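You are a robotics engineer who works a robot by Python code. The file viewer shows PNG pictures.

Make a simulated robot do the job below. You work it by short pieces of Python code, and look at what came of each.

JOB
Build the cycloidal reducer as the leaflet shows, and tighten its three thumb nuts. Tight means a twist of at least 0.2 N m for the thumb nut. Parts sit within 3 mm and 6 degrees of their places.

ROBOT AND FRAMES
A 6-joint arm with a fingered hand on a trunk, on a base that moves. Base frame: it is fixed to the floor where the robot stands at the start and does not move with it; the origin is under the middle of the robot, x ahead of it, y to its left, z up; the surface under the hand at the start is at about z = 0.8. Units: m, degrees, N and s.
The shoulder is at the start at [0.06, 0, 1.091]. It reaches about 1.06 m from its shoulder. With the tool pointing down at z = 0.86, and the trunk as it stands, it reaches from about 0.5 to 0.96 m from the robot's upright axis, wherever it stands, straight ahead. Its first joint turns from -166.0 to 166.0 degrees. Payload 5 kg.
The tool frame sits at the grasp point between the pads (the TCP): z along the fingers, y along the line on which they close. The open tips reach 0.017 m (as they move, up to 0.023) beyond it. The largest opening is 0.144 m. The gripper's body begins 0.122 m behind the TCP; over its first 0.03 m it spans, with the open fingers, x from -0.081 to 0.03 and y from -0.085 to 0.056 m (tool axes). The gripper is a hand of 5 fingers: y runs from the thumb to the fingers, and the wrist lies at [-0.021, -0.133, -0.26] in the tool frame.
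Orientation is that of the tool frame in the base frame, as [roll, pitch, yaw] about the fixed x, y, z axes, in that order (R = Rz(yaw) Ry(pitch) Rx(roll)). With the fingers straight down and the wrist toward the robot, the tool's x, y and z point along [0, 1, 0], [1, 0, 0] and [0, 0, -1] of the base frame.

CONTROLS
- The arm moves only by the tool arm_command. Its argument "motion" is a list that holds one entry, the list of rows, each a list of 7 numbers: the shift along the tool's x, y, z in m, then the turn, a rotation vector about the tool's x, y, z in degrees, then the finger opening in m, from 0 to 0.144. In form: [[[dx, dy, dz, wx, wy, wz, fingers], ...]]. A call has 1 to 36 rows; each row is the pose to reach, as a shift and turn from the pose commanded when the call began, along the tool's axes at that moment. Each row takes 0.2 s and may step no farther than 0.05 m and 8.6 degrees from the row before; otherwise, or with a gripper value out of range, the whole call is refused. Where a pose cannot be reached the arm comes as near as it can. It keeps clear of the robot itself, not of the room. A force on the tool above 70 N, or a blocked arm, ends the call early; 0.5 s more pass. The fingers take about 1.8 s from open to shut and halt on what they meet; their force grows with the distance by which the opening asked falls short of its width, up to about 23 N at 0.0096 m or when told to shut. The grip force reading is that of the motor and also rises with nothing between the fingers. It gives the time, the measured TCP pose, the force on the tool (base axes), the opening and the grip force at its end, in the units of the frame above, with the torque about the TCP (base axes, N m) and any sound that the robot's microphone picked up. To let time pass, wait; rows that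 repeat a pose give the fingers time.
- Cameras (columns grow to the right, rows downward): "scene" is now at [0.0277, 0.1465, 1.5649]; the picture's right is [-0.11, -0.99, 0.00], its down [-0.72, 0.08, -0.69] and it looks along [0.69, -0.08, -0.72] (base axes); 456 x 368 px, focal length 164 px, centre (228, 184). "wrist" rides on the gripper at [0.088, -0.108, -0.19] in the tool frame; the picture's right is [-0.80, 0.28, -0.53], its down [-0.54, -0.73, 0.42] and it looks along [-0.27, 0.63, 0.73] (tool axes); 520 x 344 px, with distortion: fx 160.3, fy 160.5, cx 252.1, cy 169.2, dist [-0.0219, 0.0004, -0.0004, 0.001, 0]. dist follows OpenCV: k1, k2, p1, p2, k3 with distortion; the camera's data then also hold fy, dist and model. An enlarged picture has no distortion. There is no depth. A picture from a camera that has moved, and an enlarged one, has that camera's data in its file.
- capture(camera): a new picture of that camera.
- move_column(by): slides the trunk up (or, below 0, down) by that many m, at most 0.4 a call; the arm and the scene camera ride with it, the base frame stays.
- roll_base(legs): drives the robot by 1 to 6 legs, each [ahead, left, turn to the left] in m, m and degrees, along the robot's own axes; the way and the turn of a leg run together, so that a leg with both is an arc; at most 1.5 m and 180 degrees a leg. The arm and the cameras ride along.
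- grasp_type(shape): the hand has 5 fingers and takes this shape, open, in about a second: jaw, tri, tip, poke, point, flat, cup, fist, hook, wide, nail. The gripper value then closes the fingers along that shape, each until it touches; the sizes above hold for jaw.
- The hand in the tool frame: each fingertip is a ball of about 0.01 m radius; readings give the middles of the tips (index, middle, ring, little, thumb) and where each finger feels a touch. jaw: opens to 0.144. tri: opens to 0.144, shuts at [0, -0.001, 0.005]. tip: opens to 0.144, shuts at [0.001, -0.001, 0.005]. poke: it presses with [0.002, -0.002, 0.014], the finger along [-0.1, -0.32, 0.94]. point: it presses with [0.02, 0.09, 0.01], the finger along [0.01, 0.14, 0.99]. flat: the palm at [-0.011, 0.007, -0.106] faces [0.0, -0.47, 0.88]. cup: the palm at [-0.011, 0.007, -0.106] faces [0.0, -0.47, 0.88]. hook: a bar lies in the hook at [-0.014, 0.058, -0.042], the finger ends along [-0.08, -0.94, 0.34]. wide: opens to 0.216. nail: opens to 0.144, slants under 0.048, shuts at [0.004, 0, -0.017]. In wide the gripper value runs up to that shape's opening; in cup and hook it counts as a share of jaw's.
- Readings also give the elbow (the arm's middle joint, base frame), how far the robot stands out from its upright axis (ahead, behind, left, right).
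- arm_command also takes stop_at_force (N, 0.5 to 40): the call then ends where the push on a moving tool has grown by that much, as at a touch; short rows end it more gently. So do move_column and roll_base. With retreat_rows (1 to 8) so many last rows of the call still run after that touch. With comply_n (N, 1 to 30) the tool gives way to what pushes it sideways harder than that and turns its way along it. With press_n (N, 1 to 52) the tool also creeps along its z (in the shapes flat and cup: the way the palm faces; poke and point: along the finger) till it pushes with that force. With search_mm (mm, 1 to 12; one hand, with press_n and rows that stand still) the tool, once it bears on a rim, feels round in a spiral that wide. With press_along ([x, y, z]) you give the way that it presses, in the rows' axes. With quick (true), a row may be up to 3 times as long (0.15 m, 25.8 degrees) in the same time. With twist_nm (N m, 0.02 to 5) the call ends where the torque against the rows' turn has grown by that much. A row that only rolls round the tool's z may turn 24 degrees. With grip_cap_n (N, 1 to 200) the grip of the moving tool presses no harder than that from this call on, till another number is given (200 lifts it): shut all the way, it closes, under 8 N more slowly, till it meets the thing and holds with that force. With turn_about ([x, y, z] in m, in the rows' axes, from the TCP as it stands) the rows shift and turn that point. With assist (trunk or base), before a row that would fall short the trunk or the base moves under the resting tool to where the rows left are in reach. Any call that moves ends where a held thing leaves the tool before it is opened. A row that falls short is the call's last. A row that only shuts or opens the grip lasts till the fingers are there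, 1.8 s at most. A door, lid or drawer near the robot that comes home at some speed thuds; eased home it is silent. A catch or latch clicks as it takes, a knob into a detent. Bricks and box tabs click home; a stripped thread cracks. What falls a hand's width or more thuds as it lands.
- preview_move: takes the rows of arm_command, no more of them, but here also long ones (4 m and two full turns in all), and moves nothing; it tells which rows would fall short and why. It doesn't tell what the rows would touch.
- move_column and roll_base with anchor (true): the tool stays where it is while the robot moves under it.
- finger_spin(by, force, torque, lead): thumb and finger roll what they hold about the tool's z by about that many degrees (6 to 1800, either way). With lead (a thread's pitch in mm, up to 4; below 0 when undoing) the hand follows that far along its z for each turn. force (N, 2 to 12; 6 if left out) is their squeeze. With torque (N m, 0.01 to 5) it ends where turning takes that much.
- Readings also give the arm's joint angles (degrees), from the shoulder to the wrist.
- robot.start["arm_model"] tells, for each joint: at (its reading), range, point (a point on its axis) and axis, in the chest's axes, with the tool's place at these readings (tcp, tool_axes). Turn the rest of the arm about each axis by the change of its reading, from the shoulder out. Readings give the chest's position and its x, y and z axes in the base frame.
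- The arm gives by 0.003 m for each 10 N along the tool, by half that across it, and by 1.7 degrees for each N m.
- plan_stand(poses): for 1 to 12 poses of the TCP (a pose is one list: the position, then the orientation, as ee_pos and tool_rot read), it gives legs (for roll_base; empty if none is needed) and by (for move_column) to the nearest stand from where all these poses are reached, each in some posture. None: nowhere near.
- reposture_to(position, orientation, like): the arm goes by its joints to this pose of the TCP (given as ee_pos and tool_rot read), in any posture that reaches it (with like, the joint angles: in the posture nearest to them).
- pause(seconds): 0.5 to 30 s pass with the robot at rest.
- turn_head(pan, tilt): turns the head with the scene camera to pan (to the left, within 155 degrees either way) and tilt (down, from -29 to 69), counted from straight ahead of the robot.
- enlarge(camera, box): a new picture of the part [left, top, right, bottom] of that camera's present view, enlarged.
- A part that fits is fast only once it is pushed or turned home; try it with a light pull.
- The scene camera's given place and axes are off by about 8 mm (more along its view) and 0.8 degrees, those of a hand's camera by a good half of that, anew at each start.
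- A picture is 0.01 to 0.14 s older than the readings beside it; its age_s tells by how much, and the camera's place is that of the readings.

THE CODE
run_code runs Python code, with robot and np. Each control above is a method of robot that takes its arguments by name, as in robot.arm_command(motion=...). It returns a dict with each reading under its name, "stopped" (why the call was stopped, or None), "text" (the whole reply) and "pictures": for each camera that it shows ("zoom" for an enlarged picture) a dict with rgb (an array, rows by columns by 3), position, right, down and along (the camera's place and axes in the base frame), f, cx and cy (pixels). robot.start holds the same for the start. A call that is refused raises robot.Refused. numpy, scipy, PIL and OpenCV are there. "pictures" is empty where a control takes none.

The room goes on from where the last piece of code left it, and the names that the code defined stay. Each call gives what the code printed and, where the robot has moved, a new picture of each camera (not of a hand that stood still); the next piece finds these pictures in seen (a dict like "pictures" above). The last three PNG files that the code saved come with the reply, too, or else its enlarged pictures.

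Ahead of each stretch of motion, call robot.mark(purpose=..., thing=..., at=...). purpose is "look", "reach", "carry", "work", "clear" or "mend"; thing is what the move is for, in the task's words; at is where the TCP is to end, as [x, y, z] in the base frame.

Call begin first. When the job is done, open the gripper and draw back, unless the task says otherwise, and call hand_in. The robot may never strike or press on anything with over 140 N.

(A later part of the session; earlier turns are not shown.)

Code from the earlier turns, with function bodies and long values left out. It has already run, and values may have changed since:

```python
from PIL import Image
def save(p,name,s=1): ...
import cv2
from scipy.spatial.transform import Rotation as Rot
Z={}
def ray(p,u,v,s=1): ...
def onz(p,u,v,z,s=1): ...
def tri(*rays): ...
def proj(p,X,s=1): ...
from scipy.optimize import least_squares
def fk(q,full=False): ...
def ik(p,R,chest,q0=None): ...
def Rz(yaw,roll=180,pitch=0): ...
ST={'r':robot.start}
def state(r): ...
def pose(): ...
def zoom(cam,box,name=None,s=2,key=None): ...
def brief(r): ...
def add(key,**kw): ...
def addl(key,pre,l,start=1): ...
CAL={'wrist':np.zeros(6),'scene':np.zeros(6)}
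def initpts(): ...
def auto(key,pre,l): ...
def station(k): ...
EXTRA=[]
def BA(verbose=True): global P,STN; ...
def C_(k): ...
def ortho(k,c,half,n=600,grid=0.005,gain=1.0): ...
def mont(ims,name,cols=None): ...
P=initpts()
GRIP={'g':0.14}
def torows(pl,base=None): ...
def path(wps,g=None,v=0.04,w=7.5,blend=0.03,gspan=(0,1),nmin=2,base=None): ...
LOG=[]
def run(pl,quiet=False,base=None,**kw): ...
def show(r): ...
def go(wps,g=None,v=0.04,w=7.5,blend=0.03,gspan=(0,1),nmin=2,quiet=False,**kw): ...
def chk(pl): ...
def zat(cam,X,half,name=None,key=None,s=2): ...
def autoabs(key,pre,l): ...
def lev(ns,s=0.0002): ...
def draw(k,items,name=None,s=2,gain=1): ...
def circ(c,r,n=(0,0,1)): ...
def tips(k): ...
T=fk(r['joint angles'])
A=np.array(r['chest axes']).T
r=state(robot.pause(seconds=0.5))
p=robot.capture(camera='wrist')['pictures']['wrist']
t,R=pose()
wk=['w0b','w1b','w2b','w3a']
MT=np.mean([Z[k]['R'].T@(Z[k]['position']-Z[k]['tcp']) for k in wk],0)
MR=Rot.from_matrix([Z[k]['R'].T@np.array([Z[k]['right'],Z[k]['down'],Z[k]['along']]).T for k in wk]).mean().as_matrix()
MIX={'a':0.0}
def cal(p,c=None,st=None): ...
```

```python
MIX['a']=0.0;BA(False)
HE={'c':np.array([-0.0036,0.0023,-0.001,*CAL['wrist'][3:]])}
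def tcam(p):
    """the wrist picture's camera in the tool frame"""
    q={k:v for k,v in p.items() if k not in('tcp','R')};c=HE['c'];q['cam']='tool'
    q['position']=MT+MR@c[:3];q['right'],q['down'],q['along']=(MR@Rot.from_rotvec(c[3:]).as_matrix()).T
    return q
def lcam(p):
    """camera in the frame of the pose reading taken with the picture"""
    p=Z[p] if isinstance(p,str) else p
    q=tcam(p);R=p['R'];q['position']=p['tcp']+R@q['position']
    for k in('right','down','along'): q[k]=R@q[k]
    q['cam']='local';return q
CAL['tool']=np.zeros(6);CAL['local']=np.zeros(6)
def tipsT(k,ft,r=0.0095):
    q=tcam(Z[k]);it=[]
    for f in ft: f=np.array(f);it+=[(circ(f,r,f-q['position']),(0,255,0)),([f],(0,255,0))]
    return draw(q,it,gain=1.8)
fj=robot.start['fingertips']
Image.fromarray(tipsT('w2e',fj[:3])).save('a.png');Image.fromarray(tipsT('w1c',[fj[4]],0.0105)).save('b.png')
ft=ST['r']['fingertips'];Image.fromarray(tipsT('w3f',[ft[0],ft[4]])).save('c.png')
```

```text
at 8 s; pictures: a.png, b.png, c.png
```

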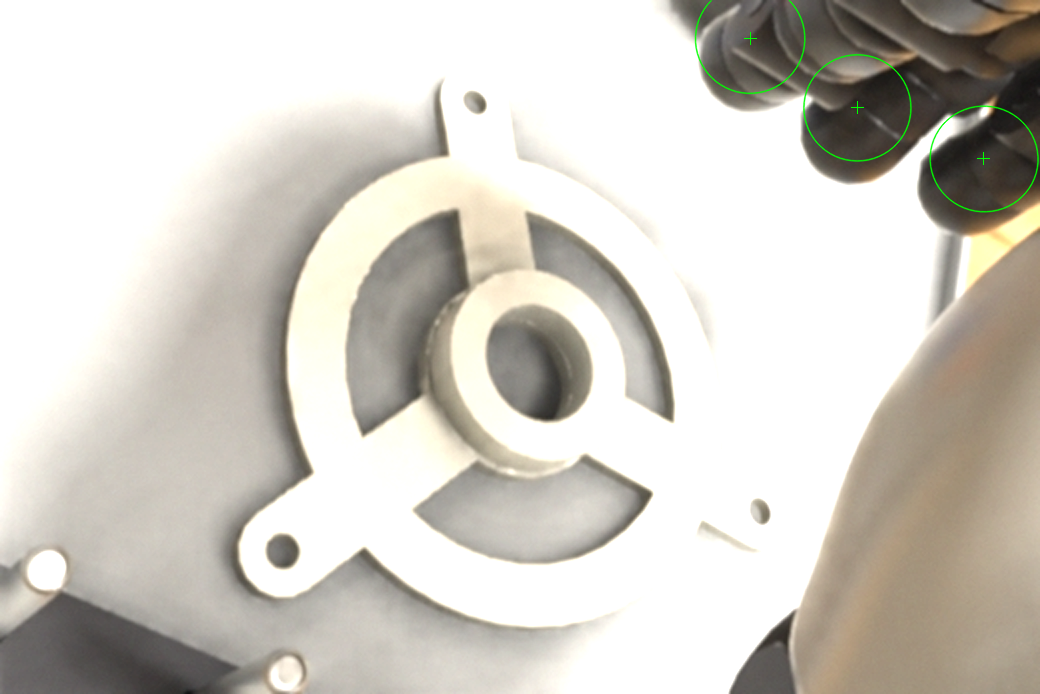

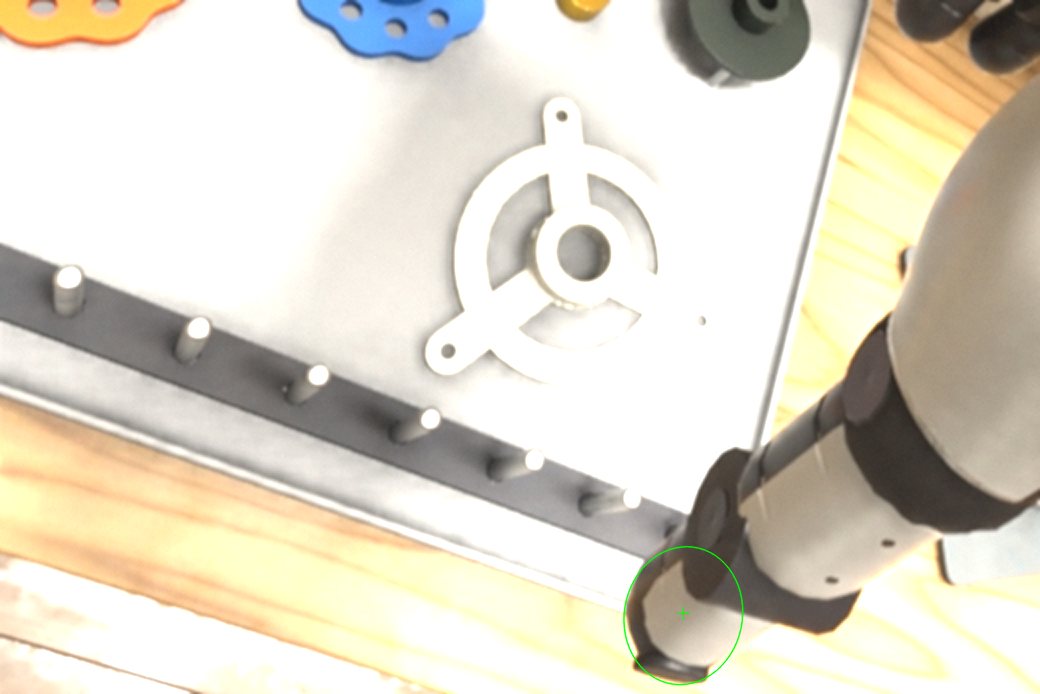

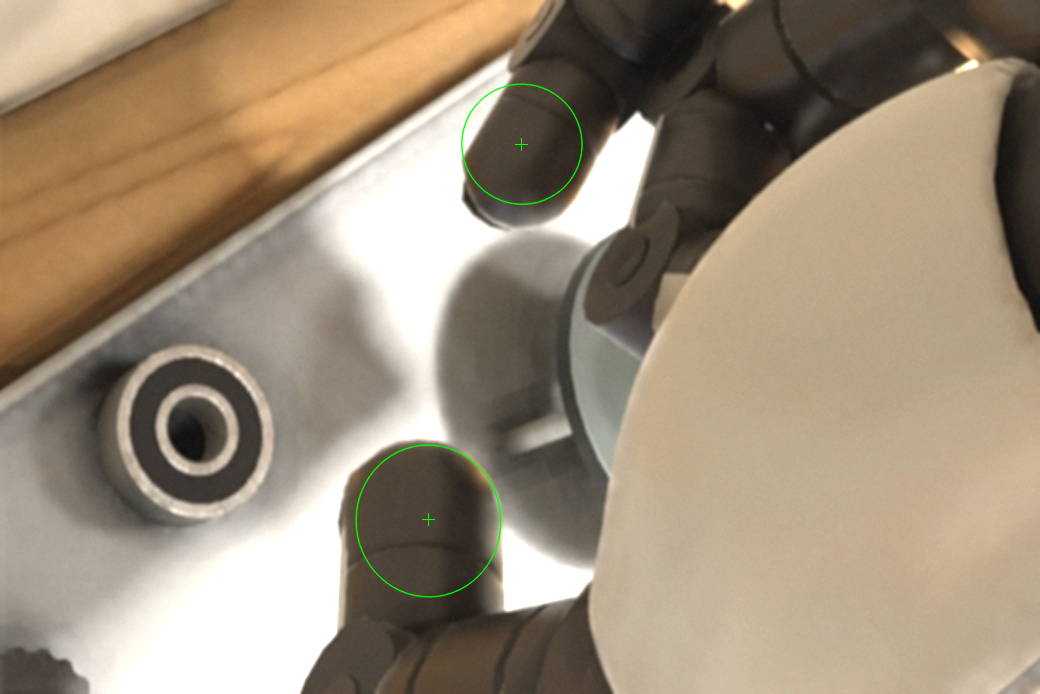

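```python
HE['c'][:3]=[-0.005,0.0005,-0.002]
def C_(k):
    if isinstance(k,dict) and k.get('cam') in('tool','local'): return k
    p=Z[k] if isinstance(k,str) else k
    return cal(p,None,STN.get((p['cam'],tuple(np.round(p['position'],4)))))
from scipy.ndimage import map_coordinates,gaussian_filter
def fitcirc(q,c,r,sign=0,band=0.0012,n=(0,0,1),arc=None,it=4,fixr=False,ch=None,ret=False):
    """fit a level circle (centre xy, radius) to the strongest radial edge; sign +1: brighter outside"""
    im=np.asarray(q['rgb']).astype(float);g=gaussian_filter(im.mean(2) if ch is None else im@np.array(ch,float),0.7);c=np.array(c,float)
    th=np.radians(np.linspace(0,360,90,endpoint=False) if arc is None else np.concatenate([np.arange(a,b,3.) for a,b in arc]))
    U=np.stack([np.cos(th),np.sin(th),0*th],1)
    for i in range(it):
        d=np.linspace(-band,band,49);X=c+(r+d)[None,:,None]*U[:,None,:];uv=proj(q,X.reshape(-1,3))
        I=map_coordinates(g,[uv[:,1],uv[:,0]],order=3,mode='nearest').reshape(len(th),-1);G=np.gradient(I,axis=1);G=np.abs(G) if sign==0 else sign*G
        j=G.argmax(1);w=G.max(1);w=np.clip(w/np.median(w),0,1);rr=r+d[j];pts=c[:2]+rr[:,None]*U[:,:2]
        s=least_squares(lambda x:np.r_[w*(np.linalg.norm(pts-x[:2],axis=1)-x[2])/0.0001,(x[2]-r)*(1e6 if fixr else 0)],[c[0],c[1],r],loss='cauchy',x_scale=1e-3)
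        c[:2]=s.x[:2];r=s.x[2];band=max(band*0.7,0.0006)
    return c,r,float(np.median(np.abs(s.fun))*0.1)
q=lcam('w3a');c=onz(q,442,393,0.8065,2);print(c)
print(fitcirc(q,c,0.0135,+1),fitcirc(q,c,0.0085,-1))
Image.fromarray(ortho(q,[c[0],c[1]-0.02,0.8065],0.07,840,0.01,gain=1.8)).save('a.png')
```

```text
[0.9258 0.1492 0.8065]
(array([0.9259, 0.1491, 0.8065]), np.float64(0.013503355447073978), 0.04914765020358827) (array([0.9259, 0.149 , 0.8065]), np.float64(0.00842051662294777), 0.024712778145469586)
at 8 s; pictures: a.png
```

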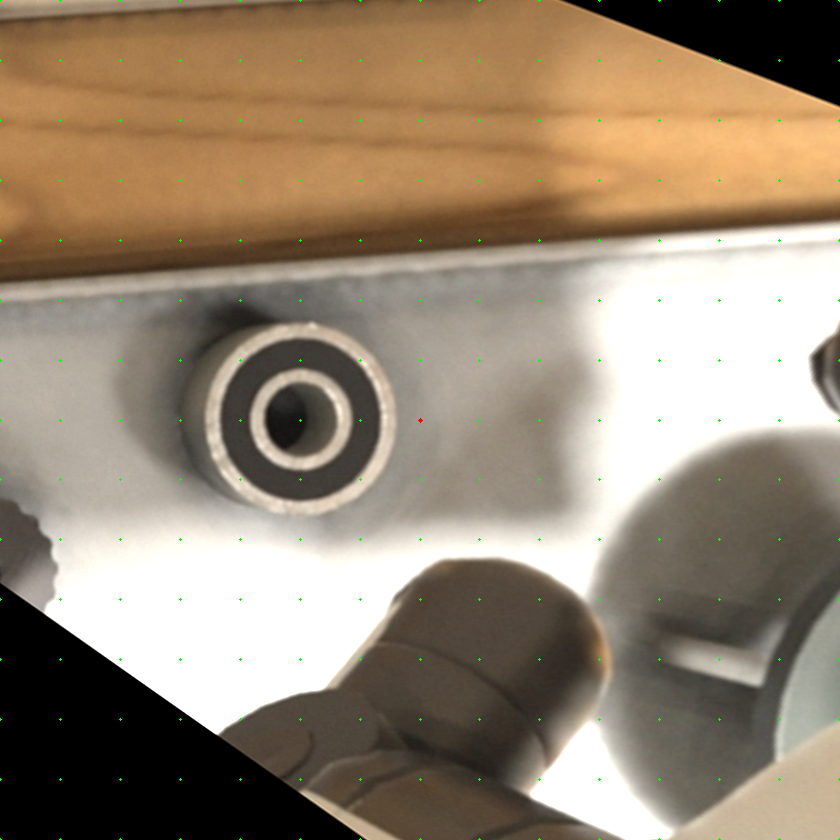

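```python
o,d=ray(tcam(Z['w3f']),628,262,2)
for x in(-0.004,-0.008): print(o+d*(x-o[0])/d[0])
R=Rz(27);B=np.array([0.9259,0.1491,0.7965])
def tcp_for(X,R,off): return np.array(X)-R@np.array(off)
T1=tcp_for(B+[0,0,0.035],R,[0.0024,0,-0.0162]);T2=tcp_for(B+[0,0,0.016],R,[0.0024,0,-0.0162]);print(T1,T2)
robot.mark(purpose='reach',thing='bearing',at=list(T2))
r=go([(T1+[0,0,0.012],R),(T1,R)],g=0.041,v=0.025,blend=0.01)
zat('wrist',B+[0,0,0.02],50,key='w4a');q=lcam('w4a');print(fitcirc(q,B+[0,0,0.01],0.0135,+1,band=0.003));draw(q,[(circ(B+[0,0,0.01],0.016),(0,255,0))],'a.png',gain=1.8)
```

```text
[-0.004   0.0063 -0.0385]
[-0.008   0.0111 -0.0323]
[0.9238 0.148  0.8153] [0.9238 0.148  0.7963]
t: 9.6 | ee_pos: [0.9242, 0.1466, 0.8154] | tool_rot: [179.9, 0.4, 26.8] | contact_force: [-0.5, 0.5, 0.4] | moment: [0.03, 0.0, 0.04] | opening: 0.0408 | grasp_force: 0.0 | joint angles: [-16.5, 47.8, 0.0, 59.3, -63.3, 83.5, 68.4] | joints allow a turn about the tool's z of: [20.0, -60.0]
   index [ 0.0034  0.0318 -0.0152] thumb [ 0.0028 -0.0316 -0.0168] mid [ 0.0031  0.0001 -0.016 ]
(array([0.9258, 0.1473, 0.8065]), np.float64(0.01354701463608543), 0.0458216950916749)
at 10 s; pictures: scene, wrist, a.png
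```

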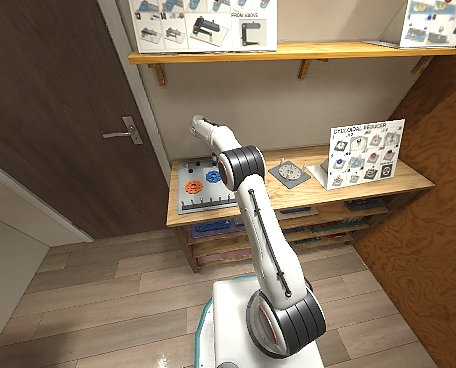

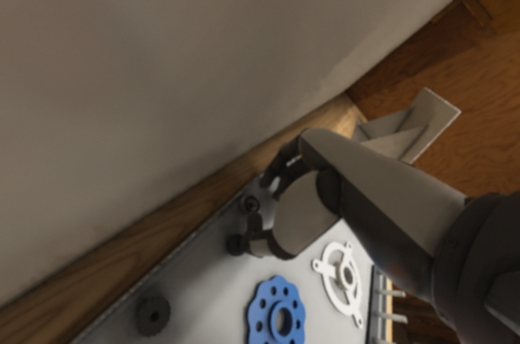

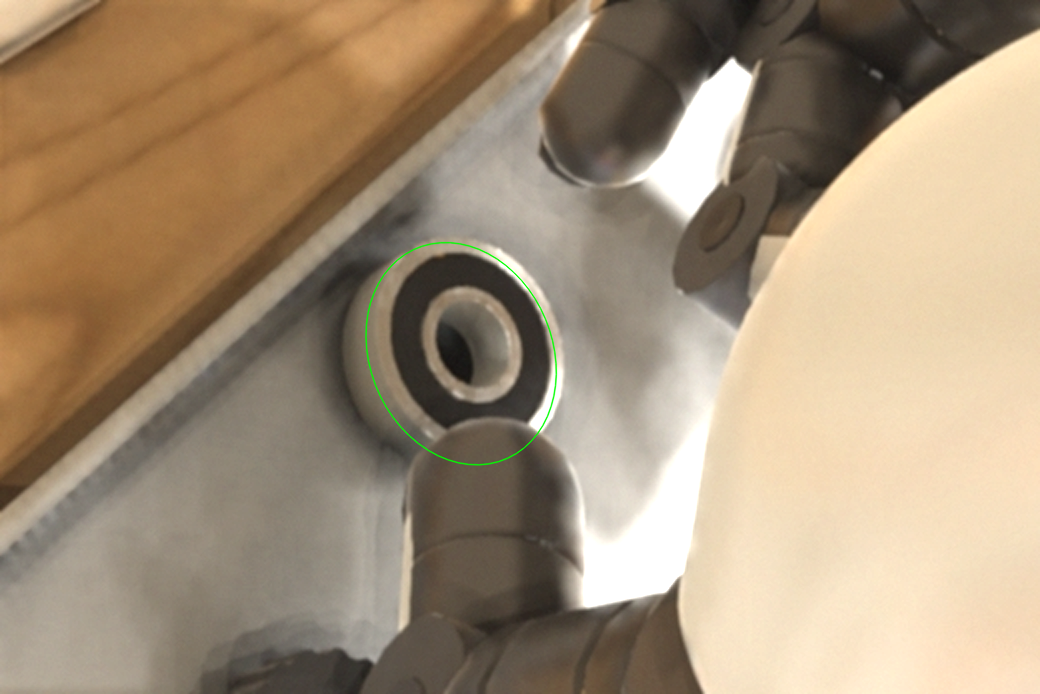

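```python
for k in('w3a','w4a'):
    p=Z[k];print(k,p['R'].T@(p['position']-p['tcp']),np.degrees(Rot.from_matrix(MR.T@p['R'].T@np.array([p['right'],p['down'],p['along']]).T).as_rotvec()))
    print(fitcirc(cal(p),[0.929,0.149,0.8075],0.0135,+1,band=0.003))
r=ST['r'];T=fk(r['joint angles']);A=np.array(r['chest axes']).T
print(A@T[:3,3]+r['chest position'],r['ee_pos'],Rot.from_matrix(A@T[:3,:3]).as_euler('xyz',degrees=True),r['tool_rot'],r['chest position'])
p,R_=pose();print('bearing in tool',R_.T@(np.array([0.9258,0.1473,0.8065])-p))
```

```text
w3a [ 0.0889 -0.1064 -0.1904] [0.0409 0.2693 0.1727]
(array([0.9287, 0.1484, 0.8075]), np.float64(0.013557663478010245), 0.04072054427857535)
w4a [ 0.0891 -0.1075 -0.1883] [0.1533 0.1489 0.2165]
(array([0.9291, 0.1492, 0.8075]), np.float64(0.013469050071650366), 0.04351201763579127)
[0.9245 0.1476 0.8159] [0.9242, 0.1466, 0.8154] [179.7512   0.2479  26.7905] [179.9, 0.4, 26.8] [0.1228, 0.0623, 0.951]
bearing in tool [0.0018 0.0001 0.0089]
at 10 s; pictures: none, as the robot has not moved
```

```python
HIST=[]
def rel(rows,quiet=False,**kw):
    rows=[[float(a) for a in r] for r in rows]
    r=state(robot.arm_command(motion=[rows],**kw));GRIP['g']=rows[-1][6];LOG.append(r['text'])
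    if not quiet: show(r)
    return r
def fkpose(r=None):
    r=r or ST['r'];T=fk(r['joint angles']);A=np.array(r['chest axes']).T
    return A@T[:3,3]+r['chest position'],A@T[:3,:3]
g=0.041
rows=[[-0.0007,0,z,0,0,0,g] for z in (0.005,0.010,0.015,0.019,0.022,0.024,0.026,0.028,0.030)]
r=rel(rows,stop_at_force=2.5);print(fkpose()[0])
zat('wrist',B+[0,0,0.01],45,key='w5a');q=tcam(Z['w5a']);draw(q,[],'a.png',gain=1.8);None
```

```text
t: 10.9 | ee_pos: [0.9235, 0.1465, 0.8043] | tool_rot: [179.9, 0.4, 26.9] | contact_force: [0.5, 0.0, 1.8] | moment: [-0.01, -0.04, -0.01] | opening: 0.0407 | grasp_force: 0.1 | joint angles: [-16.5, 48.0, 0.0, 60.4, -62.9, 82.2, 69.6] | joints allow a turn about the tool's z of: [20.0, -60.0] | stopped in row 4: the force on the tool changed by as much as was asked; the commanded pose now lies on the row's line, as far along as the tool got
   index [ 0.0034  0.0318 -0.0152] thumb [ 0.0034 -0.031  -0.0178] mid [ 0.0034  0.0004 -0.0165]
[0.9229 0.1481 0.8052]
at 11 s; pictures: scene, wrist, a.png
```

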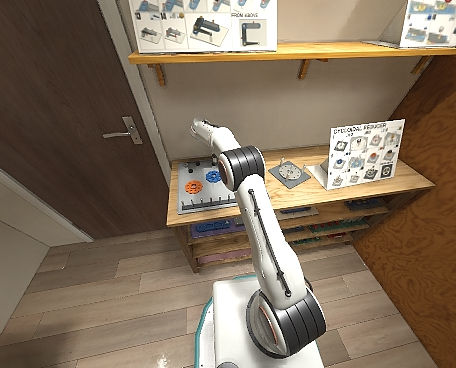

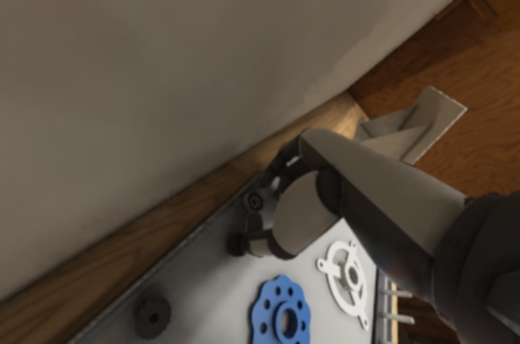

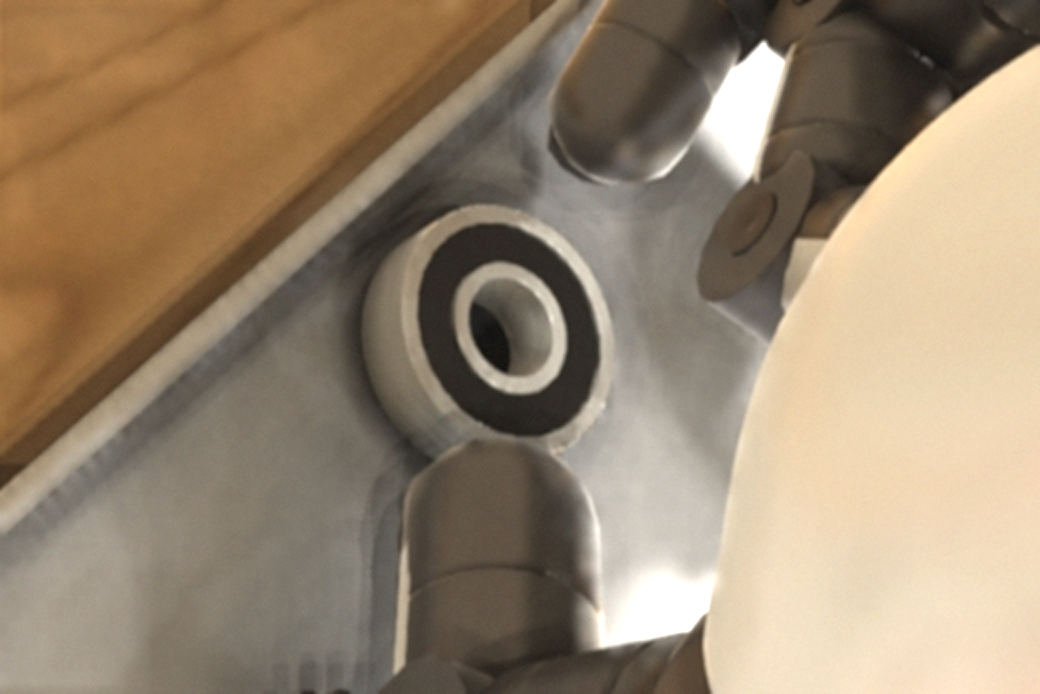

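```python
robot.mark(purpose='mend',thing='bearing',at=[0.9235,0.1465,0.838])
r=rel([[0,0,z,0,0,0,0.041] for z in(-0.012,-0.028,-0.034)],quiet=True)
r=state(robot.grasp_type(shape='tip'));GRIP['g']=0.14
robot.mark(purpose='reach',thing='bearing',at=[0.926,0.148,0.83])
r=rel([[0.001,0,0.002*i,0,0,0,g] for i,g in enumerate((0.11,0.08,0.055,0.042,0.042))]);print(r['fingertips'])
zat('wrist',B+[0,0,0.02],55,key='w6a');q=tcam(Z['w6a']);ft=r['fingertips'];Image.fromarray(tipsT('w6a',[ft[0],ft[4]])).save('a.png')
print(fitcirc(lcam('w6a'),B+[0,0,0.01],0.0135,+1,band=0.003))
zat('scene',B+[0,0,0.03],25,'b.png','s6a');None
```

```text
t: 14.3 | ee_pos: [0.9252, 0.1472, 0.8298] | tool_rot: [179.8, 0.3, 26.7] | contact_force: [-0.3, 0.8, -0.2] | moment: [0.03, 0.01, 0.02] | opening: 0.0534 | grasp_force: 8.8 | joint angles: [-16.5, 47.3, 0.0, 58.0, -63.5, 85.3, 66.4] | joints allow a turn about the tool's z of: [20.0, -140.0]
   index [0.0007 0.0357 0.0052] thumb [-0.0002 -0.0371  0.0043] mid [ 0.0003 -0.0007  0.0047]
[[0.0007, 0.0357, 0.0052], [-0.0122, -0.005, -0.067], [-0.0343, -0.0105, -0.0787], [-0.0515, -0.0124, -0.0878], [-0.0002, -0.0371, 0.0043]]
(array([0.9262, 0.1481, 0.8065]), np.float64(0.013504575530470618), 0.040889932512869556)
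at 14 s; pictures: scene, wrist, a.png, b.png
```

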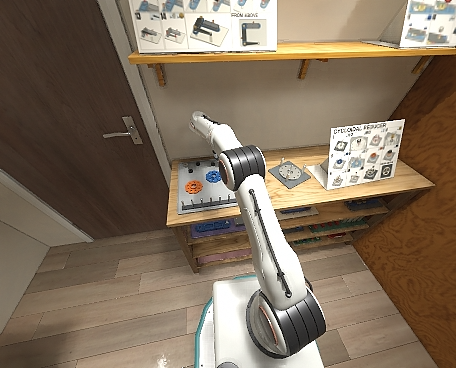

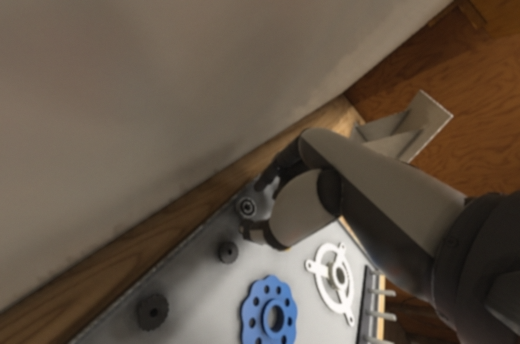

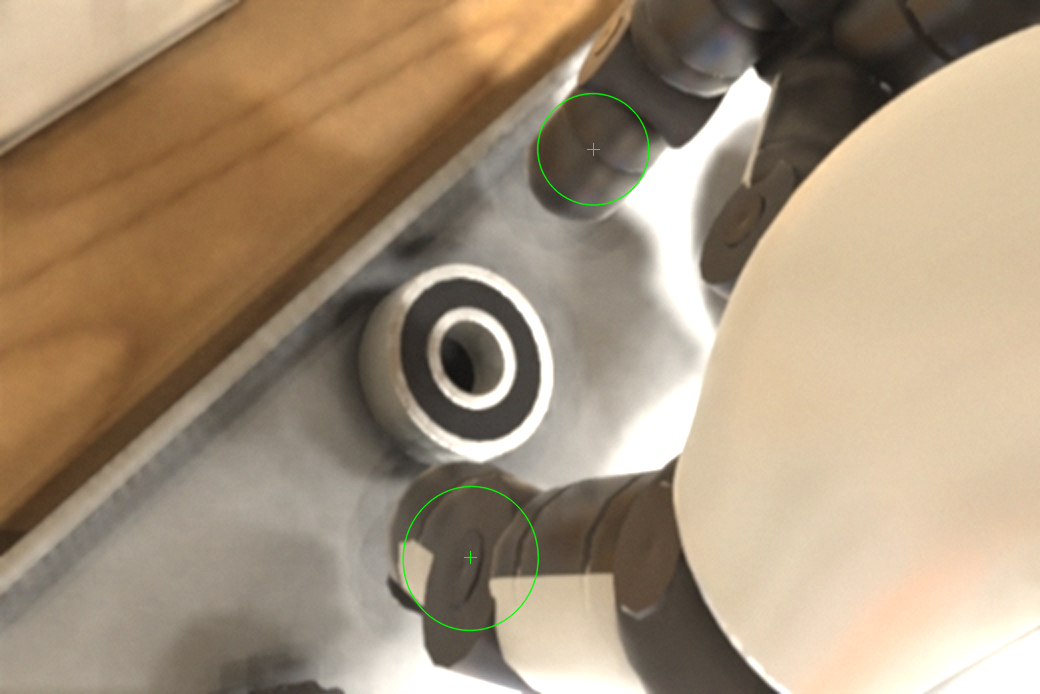

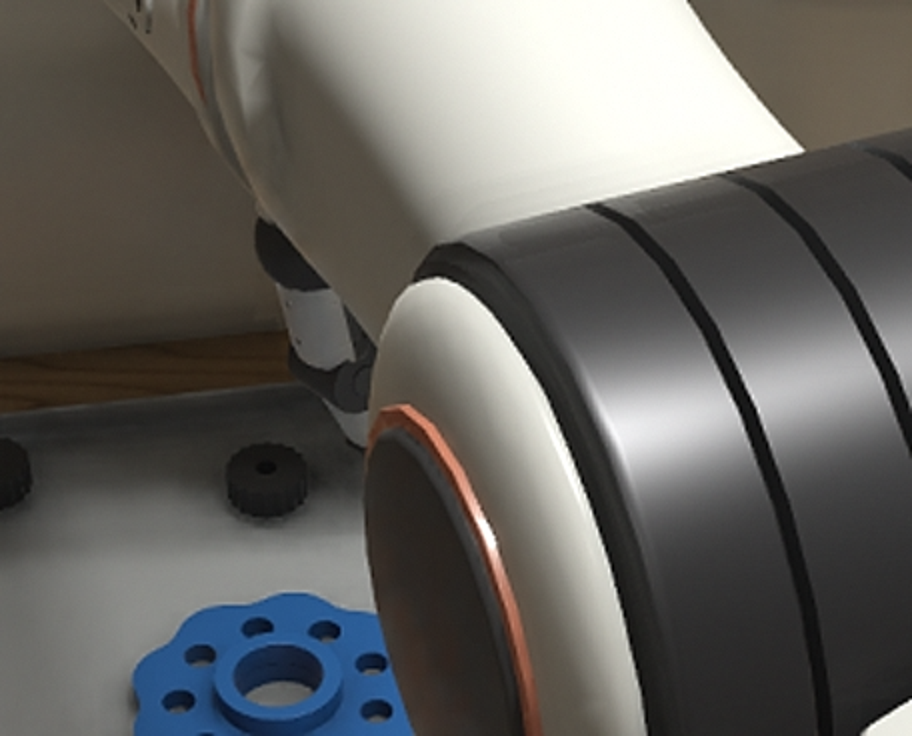

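```python
p,R_=pose();b=R_.T@(np.array([0.9262,0.1481,0.8065])-p);print(b)
dx,dy=b[0]-0.0008,b[1]+0.0007
dn=R_.T@np.array([0,0,-1.]);g=0.041
rows=[[dx*a+dn[0]*(z-b[2]),dy*a+dn[1]*(z-b[2]),z,0,0,0,g] for a,z in((0.7,0.005),(1,0.010),(1,0.014),(1,0.017),(1,0.019),(1,0.021),(1,0.023))]
r=rel(rows,stop_at_force=2.0);print(fkpose()[0])
zat('wrist',B+[0,0,0.01],45,key='w7a');ft=r['fingertips'];Image.fromarray(tipsT('w7a',[ft[0],ft[4]])).save('a.png')
```

```text
[ 0.0014 -0.0004  0.0233]
t: 15.7 | ee_pos: [0.9258, 0.147, 0.8219] | tool_rot: [179.8, 0.2, 26.7] | contact_force: [0.0, -1.0, 3.9] | moment: [0.06, 0.01, -0.01] | opening: 0.0395 | grasp_force: 0.1 | touch: [[0.0042, 0.0351, 0.0177], -, -, -, [0.0056, -0.0364, 0.0178]] | joint angles: [-16.4, 47.6, 0.0, 58.6, -63.3, 84.2, 67.4] | joints allow a turn about the tool's z of: [20.0, -60.0] | stopped in row 4: the force on the tool changed by as much as was asked; the commanded pose now lies on the row's line, as far along as the tool got
   index [-0.0005  0.0322  0.0057] thumb [ 0.0003 -0.0308  0.0049] mid [-0.0001  0.0007  0.0053]
[0.9254 0.1469 0.8233]
at 16 s; pictures: scene, wrist, a.png
```

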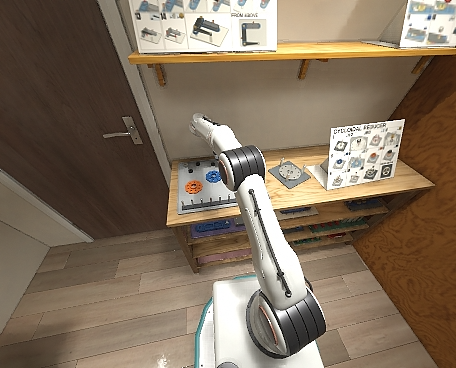

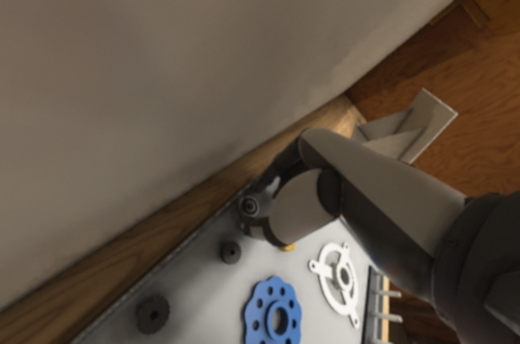

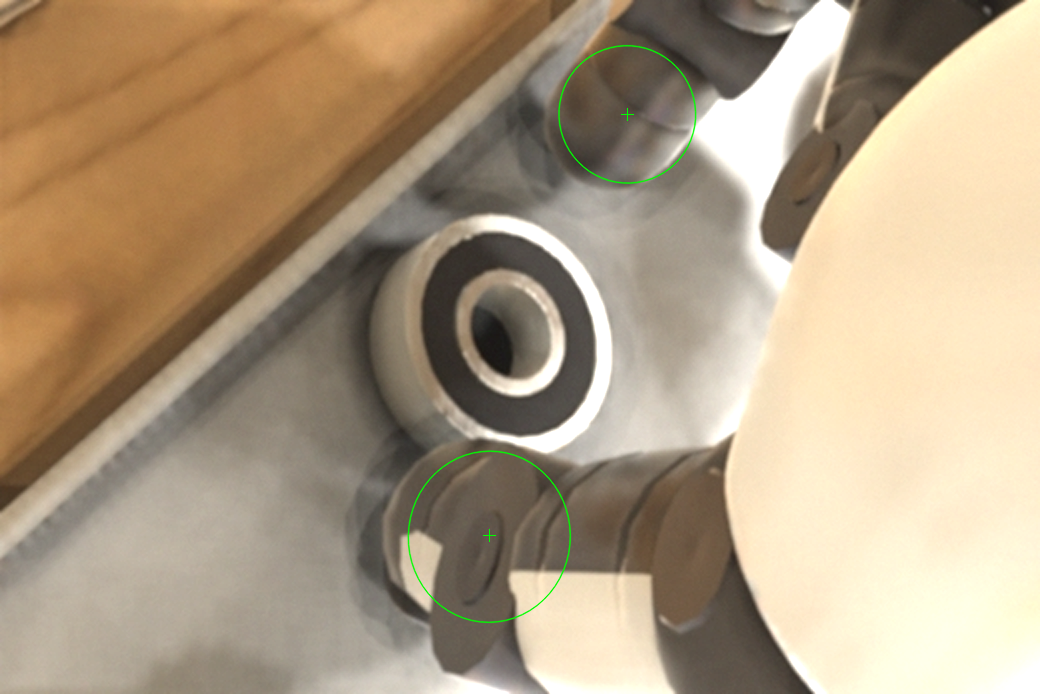

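```python
def fitz(q,c,r,arc,zs,sign=0):
    g=gaussian_filter(np.asarray(q['rgb']).astype(float).mean(2),0.6);th=np.radians(np.arange(arc[0],arc[1],2.));U=np.stack([np.cos(th),np.sin(th),0*th],1);out=[]
    for z in zs:
        uv=proj(q,np.array([c[0],c[1],z])+r*U);out.append(map_coordinates(g,[uv[:,1],uv[:,0]],order=3).mean())
    return np.array(out)
ims=[]
q=C_('w2b');c=fitcirc(q,P['brg'],0.0135,+1)[0]
im=draw(q,[(circ(c,0.016),(0,255,0)),(circ(c-[0,0,0.008],0.016),(255,0,0)),(circ(c-[0,0,0.010],0.016),(0,128,255))],s=4,gain=1.6);u,v=proj(q,c,4)[0].astype(int);ims.append(im[v-150:v+200,u-200:u+150])
c=fitcirc(q,P['n3'],0.0032,+1,band=0.001)[0]
im=draw(q,[(circ(c,0.013),(0,255,0)),(circ(c-[0,0,0.012],0.013),(255,0,0)),(circ(c-[0,0,0.014],0.013),(0,128,255))],s=4,gain=2);u,v=proj(q,c,4)[0].astype(int);ims.append(im[v-150:v+200,u-200:u+150])
c=np.array(P['yc'])+[-0.0018,0.0025,0];c=fitcirc(q,c,0.013,0,arc=[(-100,100)])[0]
im=draw(q,[(circ(c,0.013),(0,255,0)),(circ(c-[0,0,0.014],0.013),(255,0,0)),(circ(c-[0,0,0.016],0.013),(0,128,255))],s=4,gain=1.2);u,v=proj(q,c,4)[0].astype(int);ims.append(im[v-150:v+200,u-200:u+150])
mont(ims,'a.png')
q=tcam(Z['w7a'])
for z in(0.008,0.010,0.012,0.0154): print(fitcirc(q,onz(q,511,333,z,2),0.0134,+1))
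```

```text
(array([ 0.0046, -0.0048,  0.008 ]), np.float64(0.013028482471196385), 0.03445131912299785)
(array([ 0.0037, -0.0037,  0.01  ]), np.float64(0.013160002969531839), 0.03671665877798685)
(array([ 0.0028, -0.0027,  0.012 ]), np.float64(0.013292808744075561), 0.04096142181247488)
(array([ 0.0013, -0.0008,  0.0154]), np.float64(0.013518837370968938), 0.04131590628015876)
at 16 s; pictures: a.png
```

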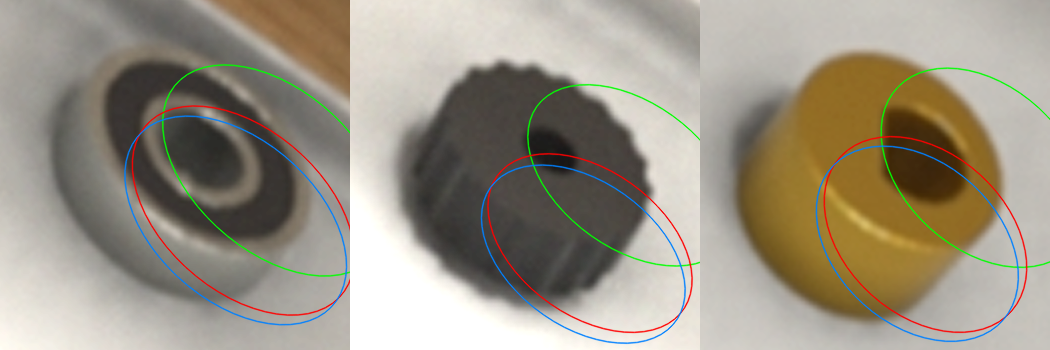

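```python
def C_(k):
    if isinstance(k,dict) and k.get('cam') in('tool','local'): return k
    p=Z[k] if isinstance(k,str) else k
    q=cal(p,None,STN.get((p['cam'],tuple(np.round(p['position'],4)))));q['cam']='local';return q
ims=[]
q=C_('w2b');c=fitcirc(q,P['brg'],0.0135,+1)[0]
im=draw(q,[(circ(c,0.016),(0,255,0)),(circ(c-[0,0,0.008],0.016),(255,0,0)),(circ(c-[0,0,0.010],0.016),(0,128,255))],s=4,gain=1.6);u,v=proj(q,c,4)[0].astype(int);ims.append(im[v-150:v+200,u-200:u+150])
c=fitcirc(q,P['n3'],0.0032,+1,band=0.001)[0]
im=draw(q,[(circ(c,0.013),(0,255,0)),(circ(c-[0,0,0.012],0.013),(255,0,0)),(circ(c-[0,0,0.014],0.013),(0,128,255))],s=4,gain=2);u,v=proj(q,c,4)[0].astype(int);ims.append(im[v-150:v+200,u-200:u+150])
c=np.array(P['yc'])+[-0.0018,0.0025,0];c=fitcirc(q,c,0.013,0,arc=[(-100,100)])[0]
im=draw(q,[(circ(c,0.013),(0,255,0)),(circ(c-[0,0,0.014],0.013),(255,0,0)),(circ(c-[0,0,0.016],0.013),(0,128,255))],s=4,gain=1.2);u,v=proj(q,c,4)[0].astype(int);ims.append(im[v-150:v+200,u-200:u+150])
mont(ims,'a.png')
```

```text
at 16 s; pictures: a.png
```

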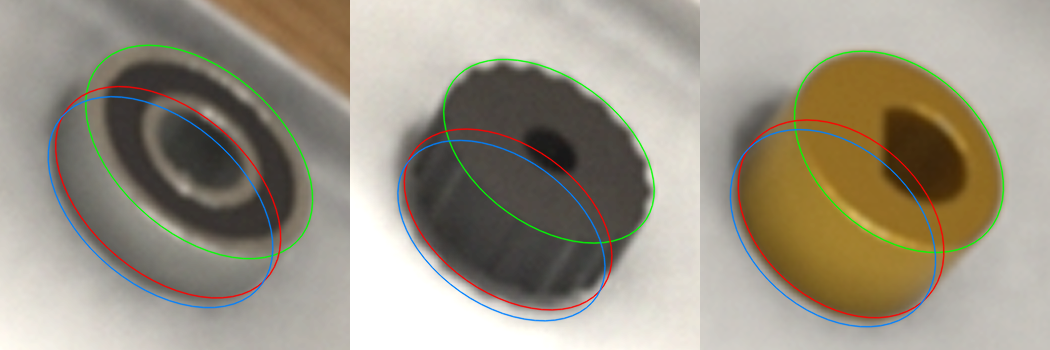

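```python
tp=np.array([[0.0042,0.0351,0.0177],[0.0056,-0.0364,0.0178]])
def tcamc(p,c):
    old=HE['c'].copy();HE['c'][:3]=c;q=tcam(p);HE['c']=old;return q
hyp=[((-0.005,0.0005,-0.002),(255,0,0)),((-0.005,-0.0005,-0.011),(0,255,0)),((-0.0025,-0.003,-0.0086),(0,128,255))]
p0=dict(robot.capture(camera='wrist')['pictures']['wrist'])
for j,nm in((0,'a.png'),(1,'b.png')):
    u,v=proj(tcam(p0),tp[j]+[0,0,-0.006])[0];z=zoom('wrist',[u-25,v-17,u+25,v+17],key='tmp')
    im=draw(tcam(z),[],gain=2.0)
    for c,col in hyp:
        q=tcamc(z,c)
        for X in(tp[j],ft[[0,4][j]]):
            uv=proj(q,np.array(X),2)[0];cv2.drawMarker(im,(int(uv[0]),int(uv[1])),col,cv2.MARKER_CROSS,16,2)
    Image.fromarray(im).save(nm)
```

```text
at 16 s; pictures: a.png, b.png
```

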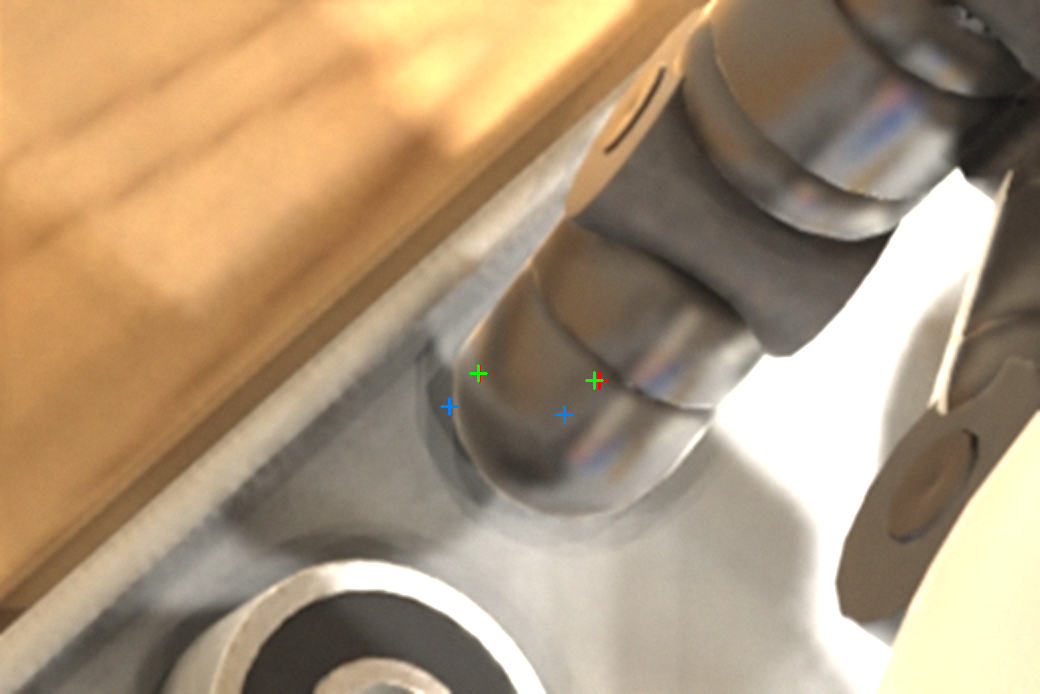

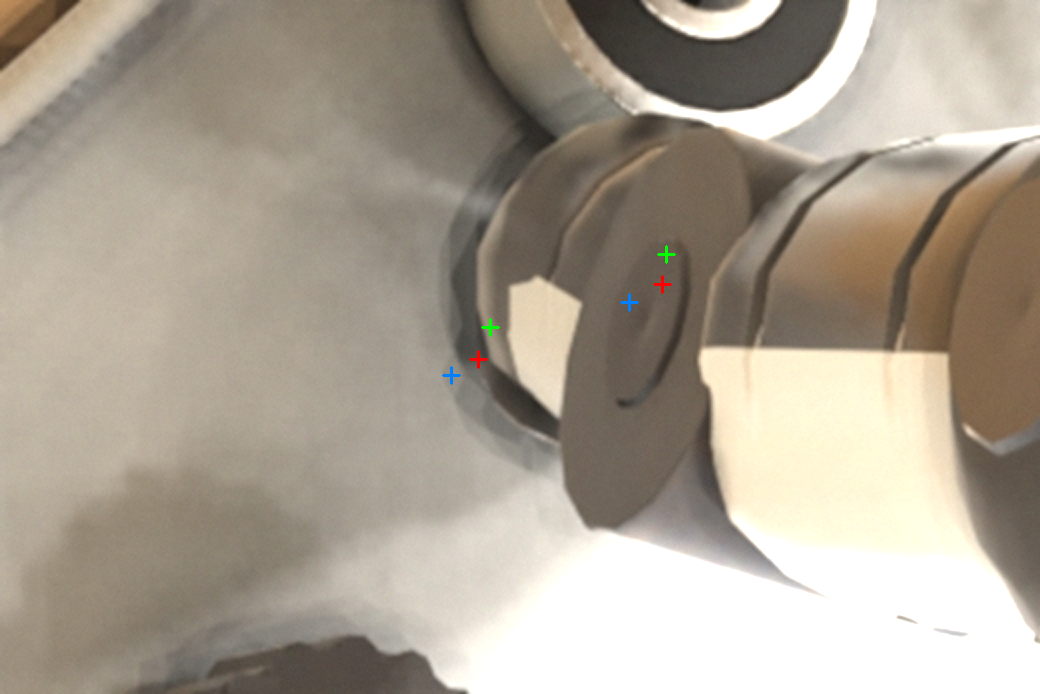

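```python
fn=[[0.0034,0.0318,-0.0152],[0.0014,-0.0321,-0.0172]]
FO=[('w2e',fj[0],(751,60),8),('w2e',fj[1],(854,130),8),('w2e',fj[2],(968,186),8),('w3f',fn[0],(523,168),8),('w3f',fn[1],(421,520),12),('w7a',ft[0],(615,120),8),('tmp',tp[1],(478,365),15)]
def f(c,usefloor=1):
    res=[(proj(tcamc(Z[k],c),np.array(X),2)[0]-uv)/s for k,X,uv,s in FO]
    q0=tcamc(Z['w7a'],hyp[0][0]);q1=tcamc(Z['w7a'],c);zb=0.0154+q1['position'][2]-q0['position'][2]
    return np.r_[np.concatenate(res),usefloor*(zb-0.0078)/0.001]
for uf in(0,1):
    s=least_squares(f,[0,0,0.],x_scale=1e-3,args=(uf,));print(s.x*1000,s.fun.round(1),MR@s.x*1000)
HE['c'][:3]=s.x
q=tcam(Z['w7a']);print(fitcirc(q,onz(q,511,333,0.0082,2),0.0134,+1))
```

```text
[-3.8446 -1.943  -9.9735] [-0.4  0.5 -0.2  0.1  0.9 -0.7 -0.5 -0.3  0.7  0.8  0.2  0.6 -0.4 -0.8  0. ] [ 6.7767 -5.9354 -6.0724]
[ -3.8472  -1.9621 -10.0924] [-0.4  0.6 -0.2  0.1  0.9 -0.7 -0.5 -0.3  0.7  0.8  0.2  0.6 -0.3 -0.8  0. ] [ 6.8209 -5.9968 -6.1661]
(array([ 0.0037, -0.0036,  0.0082]), np.float64(0.013543525571886308), 0.04141189309426167)
at 16 s; pictures: none, as the robot has not moved
```

```python
robot.mark(purpose='reach',thing='bearing',at=[0.9272,0.152,0.822])
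r=rel([[0.002,-0.002,-0.001,0,0,0,0.041],[0.0036,-0.004,-0.001,0,0,0,0.038]],quiet=True)
r=rel([[0,0,0,0,0,0,0.0]]*2,grip_cap_n=7,press_n=2)
zat('wrist',B+[0,0,0.017],45,key='w8a');q=tcam(Z['w8a']);draw(q,[],'a.png',gain=1.8)
print(fitcirc(q,[0,0,0.0082],0.0135,+1,band=0.003))
```

```text
t: 18.4 | ee_pos: [0.9278, 0.1521, 0.8229] | tool_rot: [179.8, 0.3, 26.7] | contact_force: [0.0, 1.5, 3.1] | mean force: [0.09, -0.16, 2.79] | moment: [0.04, 0.03, 0.03] | opening: 0.0281 | grasp_force: 6.6 | touch: [[0.0001, 0.014, 0.0083], -, -, -, [0.0013, -0.0175, 0.0079]] | joint angles: [-16.8, 48.3, 0.0, 57.5, -63.5, 85.0, 67.2] | joints allow a turn about the tool's z of: [20.0, -60.0]
   index [0.0008 0.0205 0.0053] thumb [ 0.0004 -0.0246  0.0044] mid [ 0.0006 -0.002   0.0049]
(array([-0.0003, -0.0012,  0.0082]), np.float64(0.013563480210591939), 0.04514384343333108)
at 18 s; pictures: scene, wrist, a.png
```

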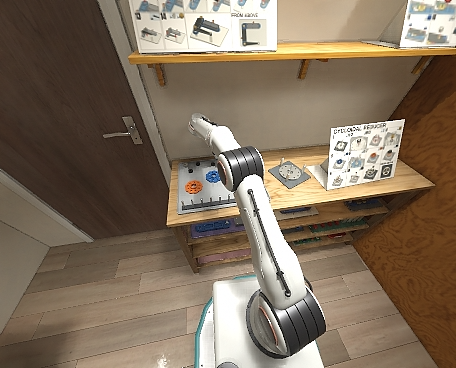

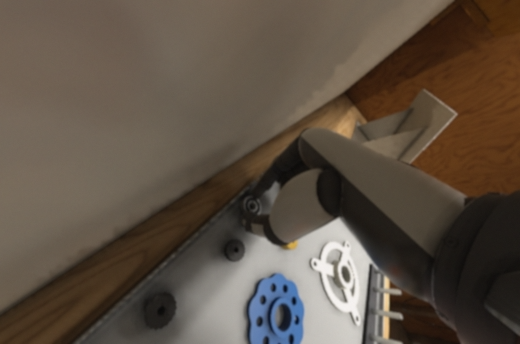

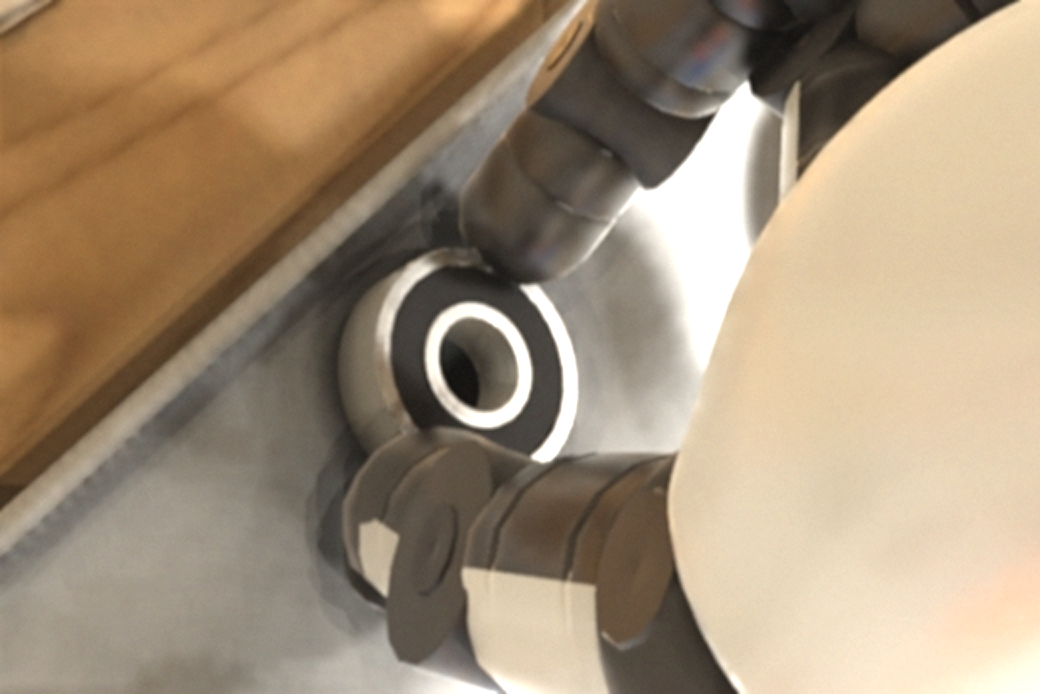

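```python
EXTRA.append(lambda D,C:(C['wrist'][:3]-HE['c'][:3])/0.0005)
MIX['a']=0.5;BA()
for n in P:
    if n[0] in 'hstnyg' or n in('brg','p1','p10','b1','c1'): print(n,P[n])
hs=[1,2,3,4,6,7,8,9];H=np.array([P[f'h{i}'] for i in hs])
def ringfit(H,ids,n=10):
    f=lambda x:np.ravel([x[:2]+x[2]*np.array([np.cos(x[3]+2*np.pi*(i-1)/n),np.sin(x[3]+2*np.pi*(i-1)/n)])-h[:2] for i,h in zip(ids,H)])
    c=H.mean(0);s=least_squares(f,[c[0],c[1],0.048,np.arctan2(*(H[0]-c)[1::-1])-2*np.pi*(ids[0]-1)/n]);return s.x,np.abs(s.fun).max()
x,e=ringfit(H,hs);print(x,np.degrees(x[3]),e)
for t in('tA','tB','tC'): d=P[t][:2]-x[:2];print(t,np.linalg.norm(d),np.degrees(np.arctan2(d[1],d[0])))
p0=dict(robot.capture(camera='wrist')['pictures']['wrist']);u,v=proj(tcam(p0),np.array([-0.01,0.015,-0.04]))[0]
z=zoom('wrist',[u-43,v-29,u+43,v+29],key='tmp2');q=tcam(z)
it=[]
for y in np.arange(-0.02,0.051,0.01): it.append(([[-0.005,y,zz] for zz in(-0.08,0)],(0,255,0) if abs(y)>1e-6 else(255,0,0)))
for zz in np.arange(-0.08,0.001,0.01): it.append(([[-0.005,y,zz] for y in(-0.02,0.05)],(0,255,0) if abs(zz+0.03)>1e-6 else(255,0,0)))
draw(q,it,'a.png',gain=2);None
```

```text
wrist [-3.9393 -2.1842 -9.8512] [ 0.2583 -0.4873  0.1552] sd [0.4718 0.483  0.5011] [0.0596 0.0573 0.0847]
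scene [-3.4504 -6.6981 -4.9113] [-0.3392 -0.1611 -0.384 ] sd [1.1086 1.0176 1.0924] [0.0701 0.0678 0.086 ]
s0a 0.54; s0b 0.54; s0c 0.55; s2a 0.52; s3h 0.52; w0b 0.6; w0c 0.67; w0d 0.32; w1a 1.2; w1b 0.46; w1c 0.4; w2a 0.42; w2b 0.51; w2c 0.19; w2d 0.34; w2e 0.31; w2f 0.42; w2g 0.39; w2h 0.58; w3a 0.27; w3b 0.25; w3c 0.38; w3d 0.48; 
scene [0.0277 0.1465 1.5649] [-0.0015  0.0601  0.1245] [-0.016   0.0084 -0.0082]
scene [0.1488 0.2067 1.4247] [-0.039  -0.0253 -0.1367] [ 0.0112 -0.0004 -0.0043]
scene [0.1504 0.2073 1.4246] [ 0.0442 -0.0266  0.0297] [ 0.0041 -0.0062  0.0145]
wrist [0.429  0.1156 1.2533] [ 0.3561 -0.2835 -0.2683] [-0.093   0.017  -0.0138]
wrist [0.5513 0.1743 1.1119] [-0.4659  0.2128  0.7271] [ 0.0256 -0.0257  0.0925]
wrist [0.5513 0.1745 1.2528] [-0.0002  0.1782  0.0895] [-0.0121  0.0366  0.0132]
wrist [0.9348 0.2805 1.0659] [ 0.0586 -0.1256 -0.386 ] [ 0.0084 -0.0965 -0.081 ]
b1 [0.8219 0.2393 0.8122]
brg [0.9284 0.1516 0.8143]
c1 [0.7834 0.1145 0.809 ]
gc [0.911  0.3763 0.82  ]
h1 [ 0.8332 -0.1979  0.819 ]
h2 [ 0.8205 -0.1711  0.819 ]
h3 [ 0.7941 -0.1568  0.819 ]
h4 [ 0.7652 -0.1609  0.819 ]
h6 [ 0.7376 -0.2104  0.819 ]
h7 [ 0.7502 -0.2369  0.819 ]
h8 [ 0.7767 -0.2511  0.8189]
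h9 [ 0.8061 -0.2474  0.819 ]
hub [0.8724 0.0564 0.8608]
n1 [0.8552 0.3432 0.8181]
n2 [0.9137 0.3036 0.8182]
n3 [0.9034 0.2066 0.8182]
p1 [0.6102 0.3609 0.8562]
p10 [ 0.6377 -0.0144  0.856 ]
sh [ 0.7847 -0.2038  0.8689]
tA [ 0.8456 -0.1735  0.8729]
tB [ 0.7273 -0.1642  0.8729]
tC [ 0.778  -0.2712  0.8729]
yc [0.8493 0.1329 0.8201]
[ 0.7855 -0.2041  0.048   0.1283] 7.351836195820888 0.00035380388333072776
tA 0.06747171135197919 26.958571929461545
tB 0.07054915314198607 145.55668807940964
tC 0.06756611279265608 -96.3227811571542
at 18 s; pictures: a.png
```

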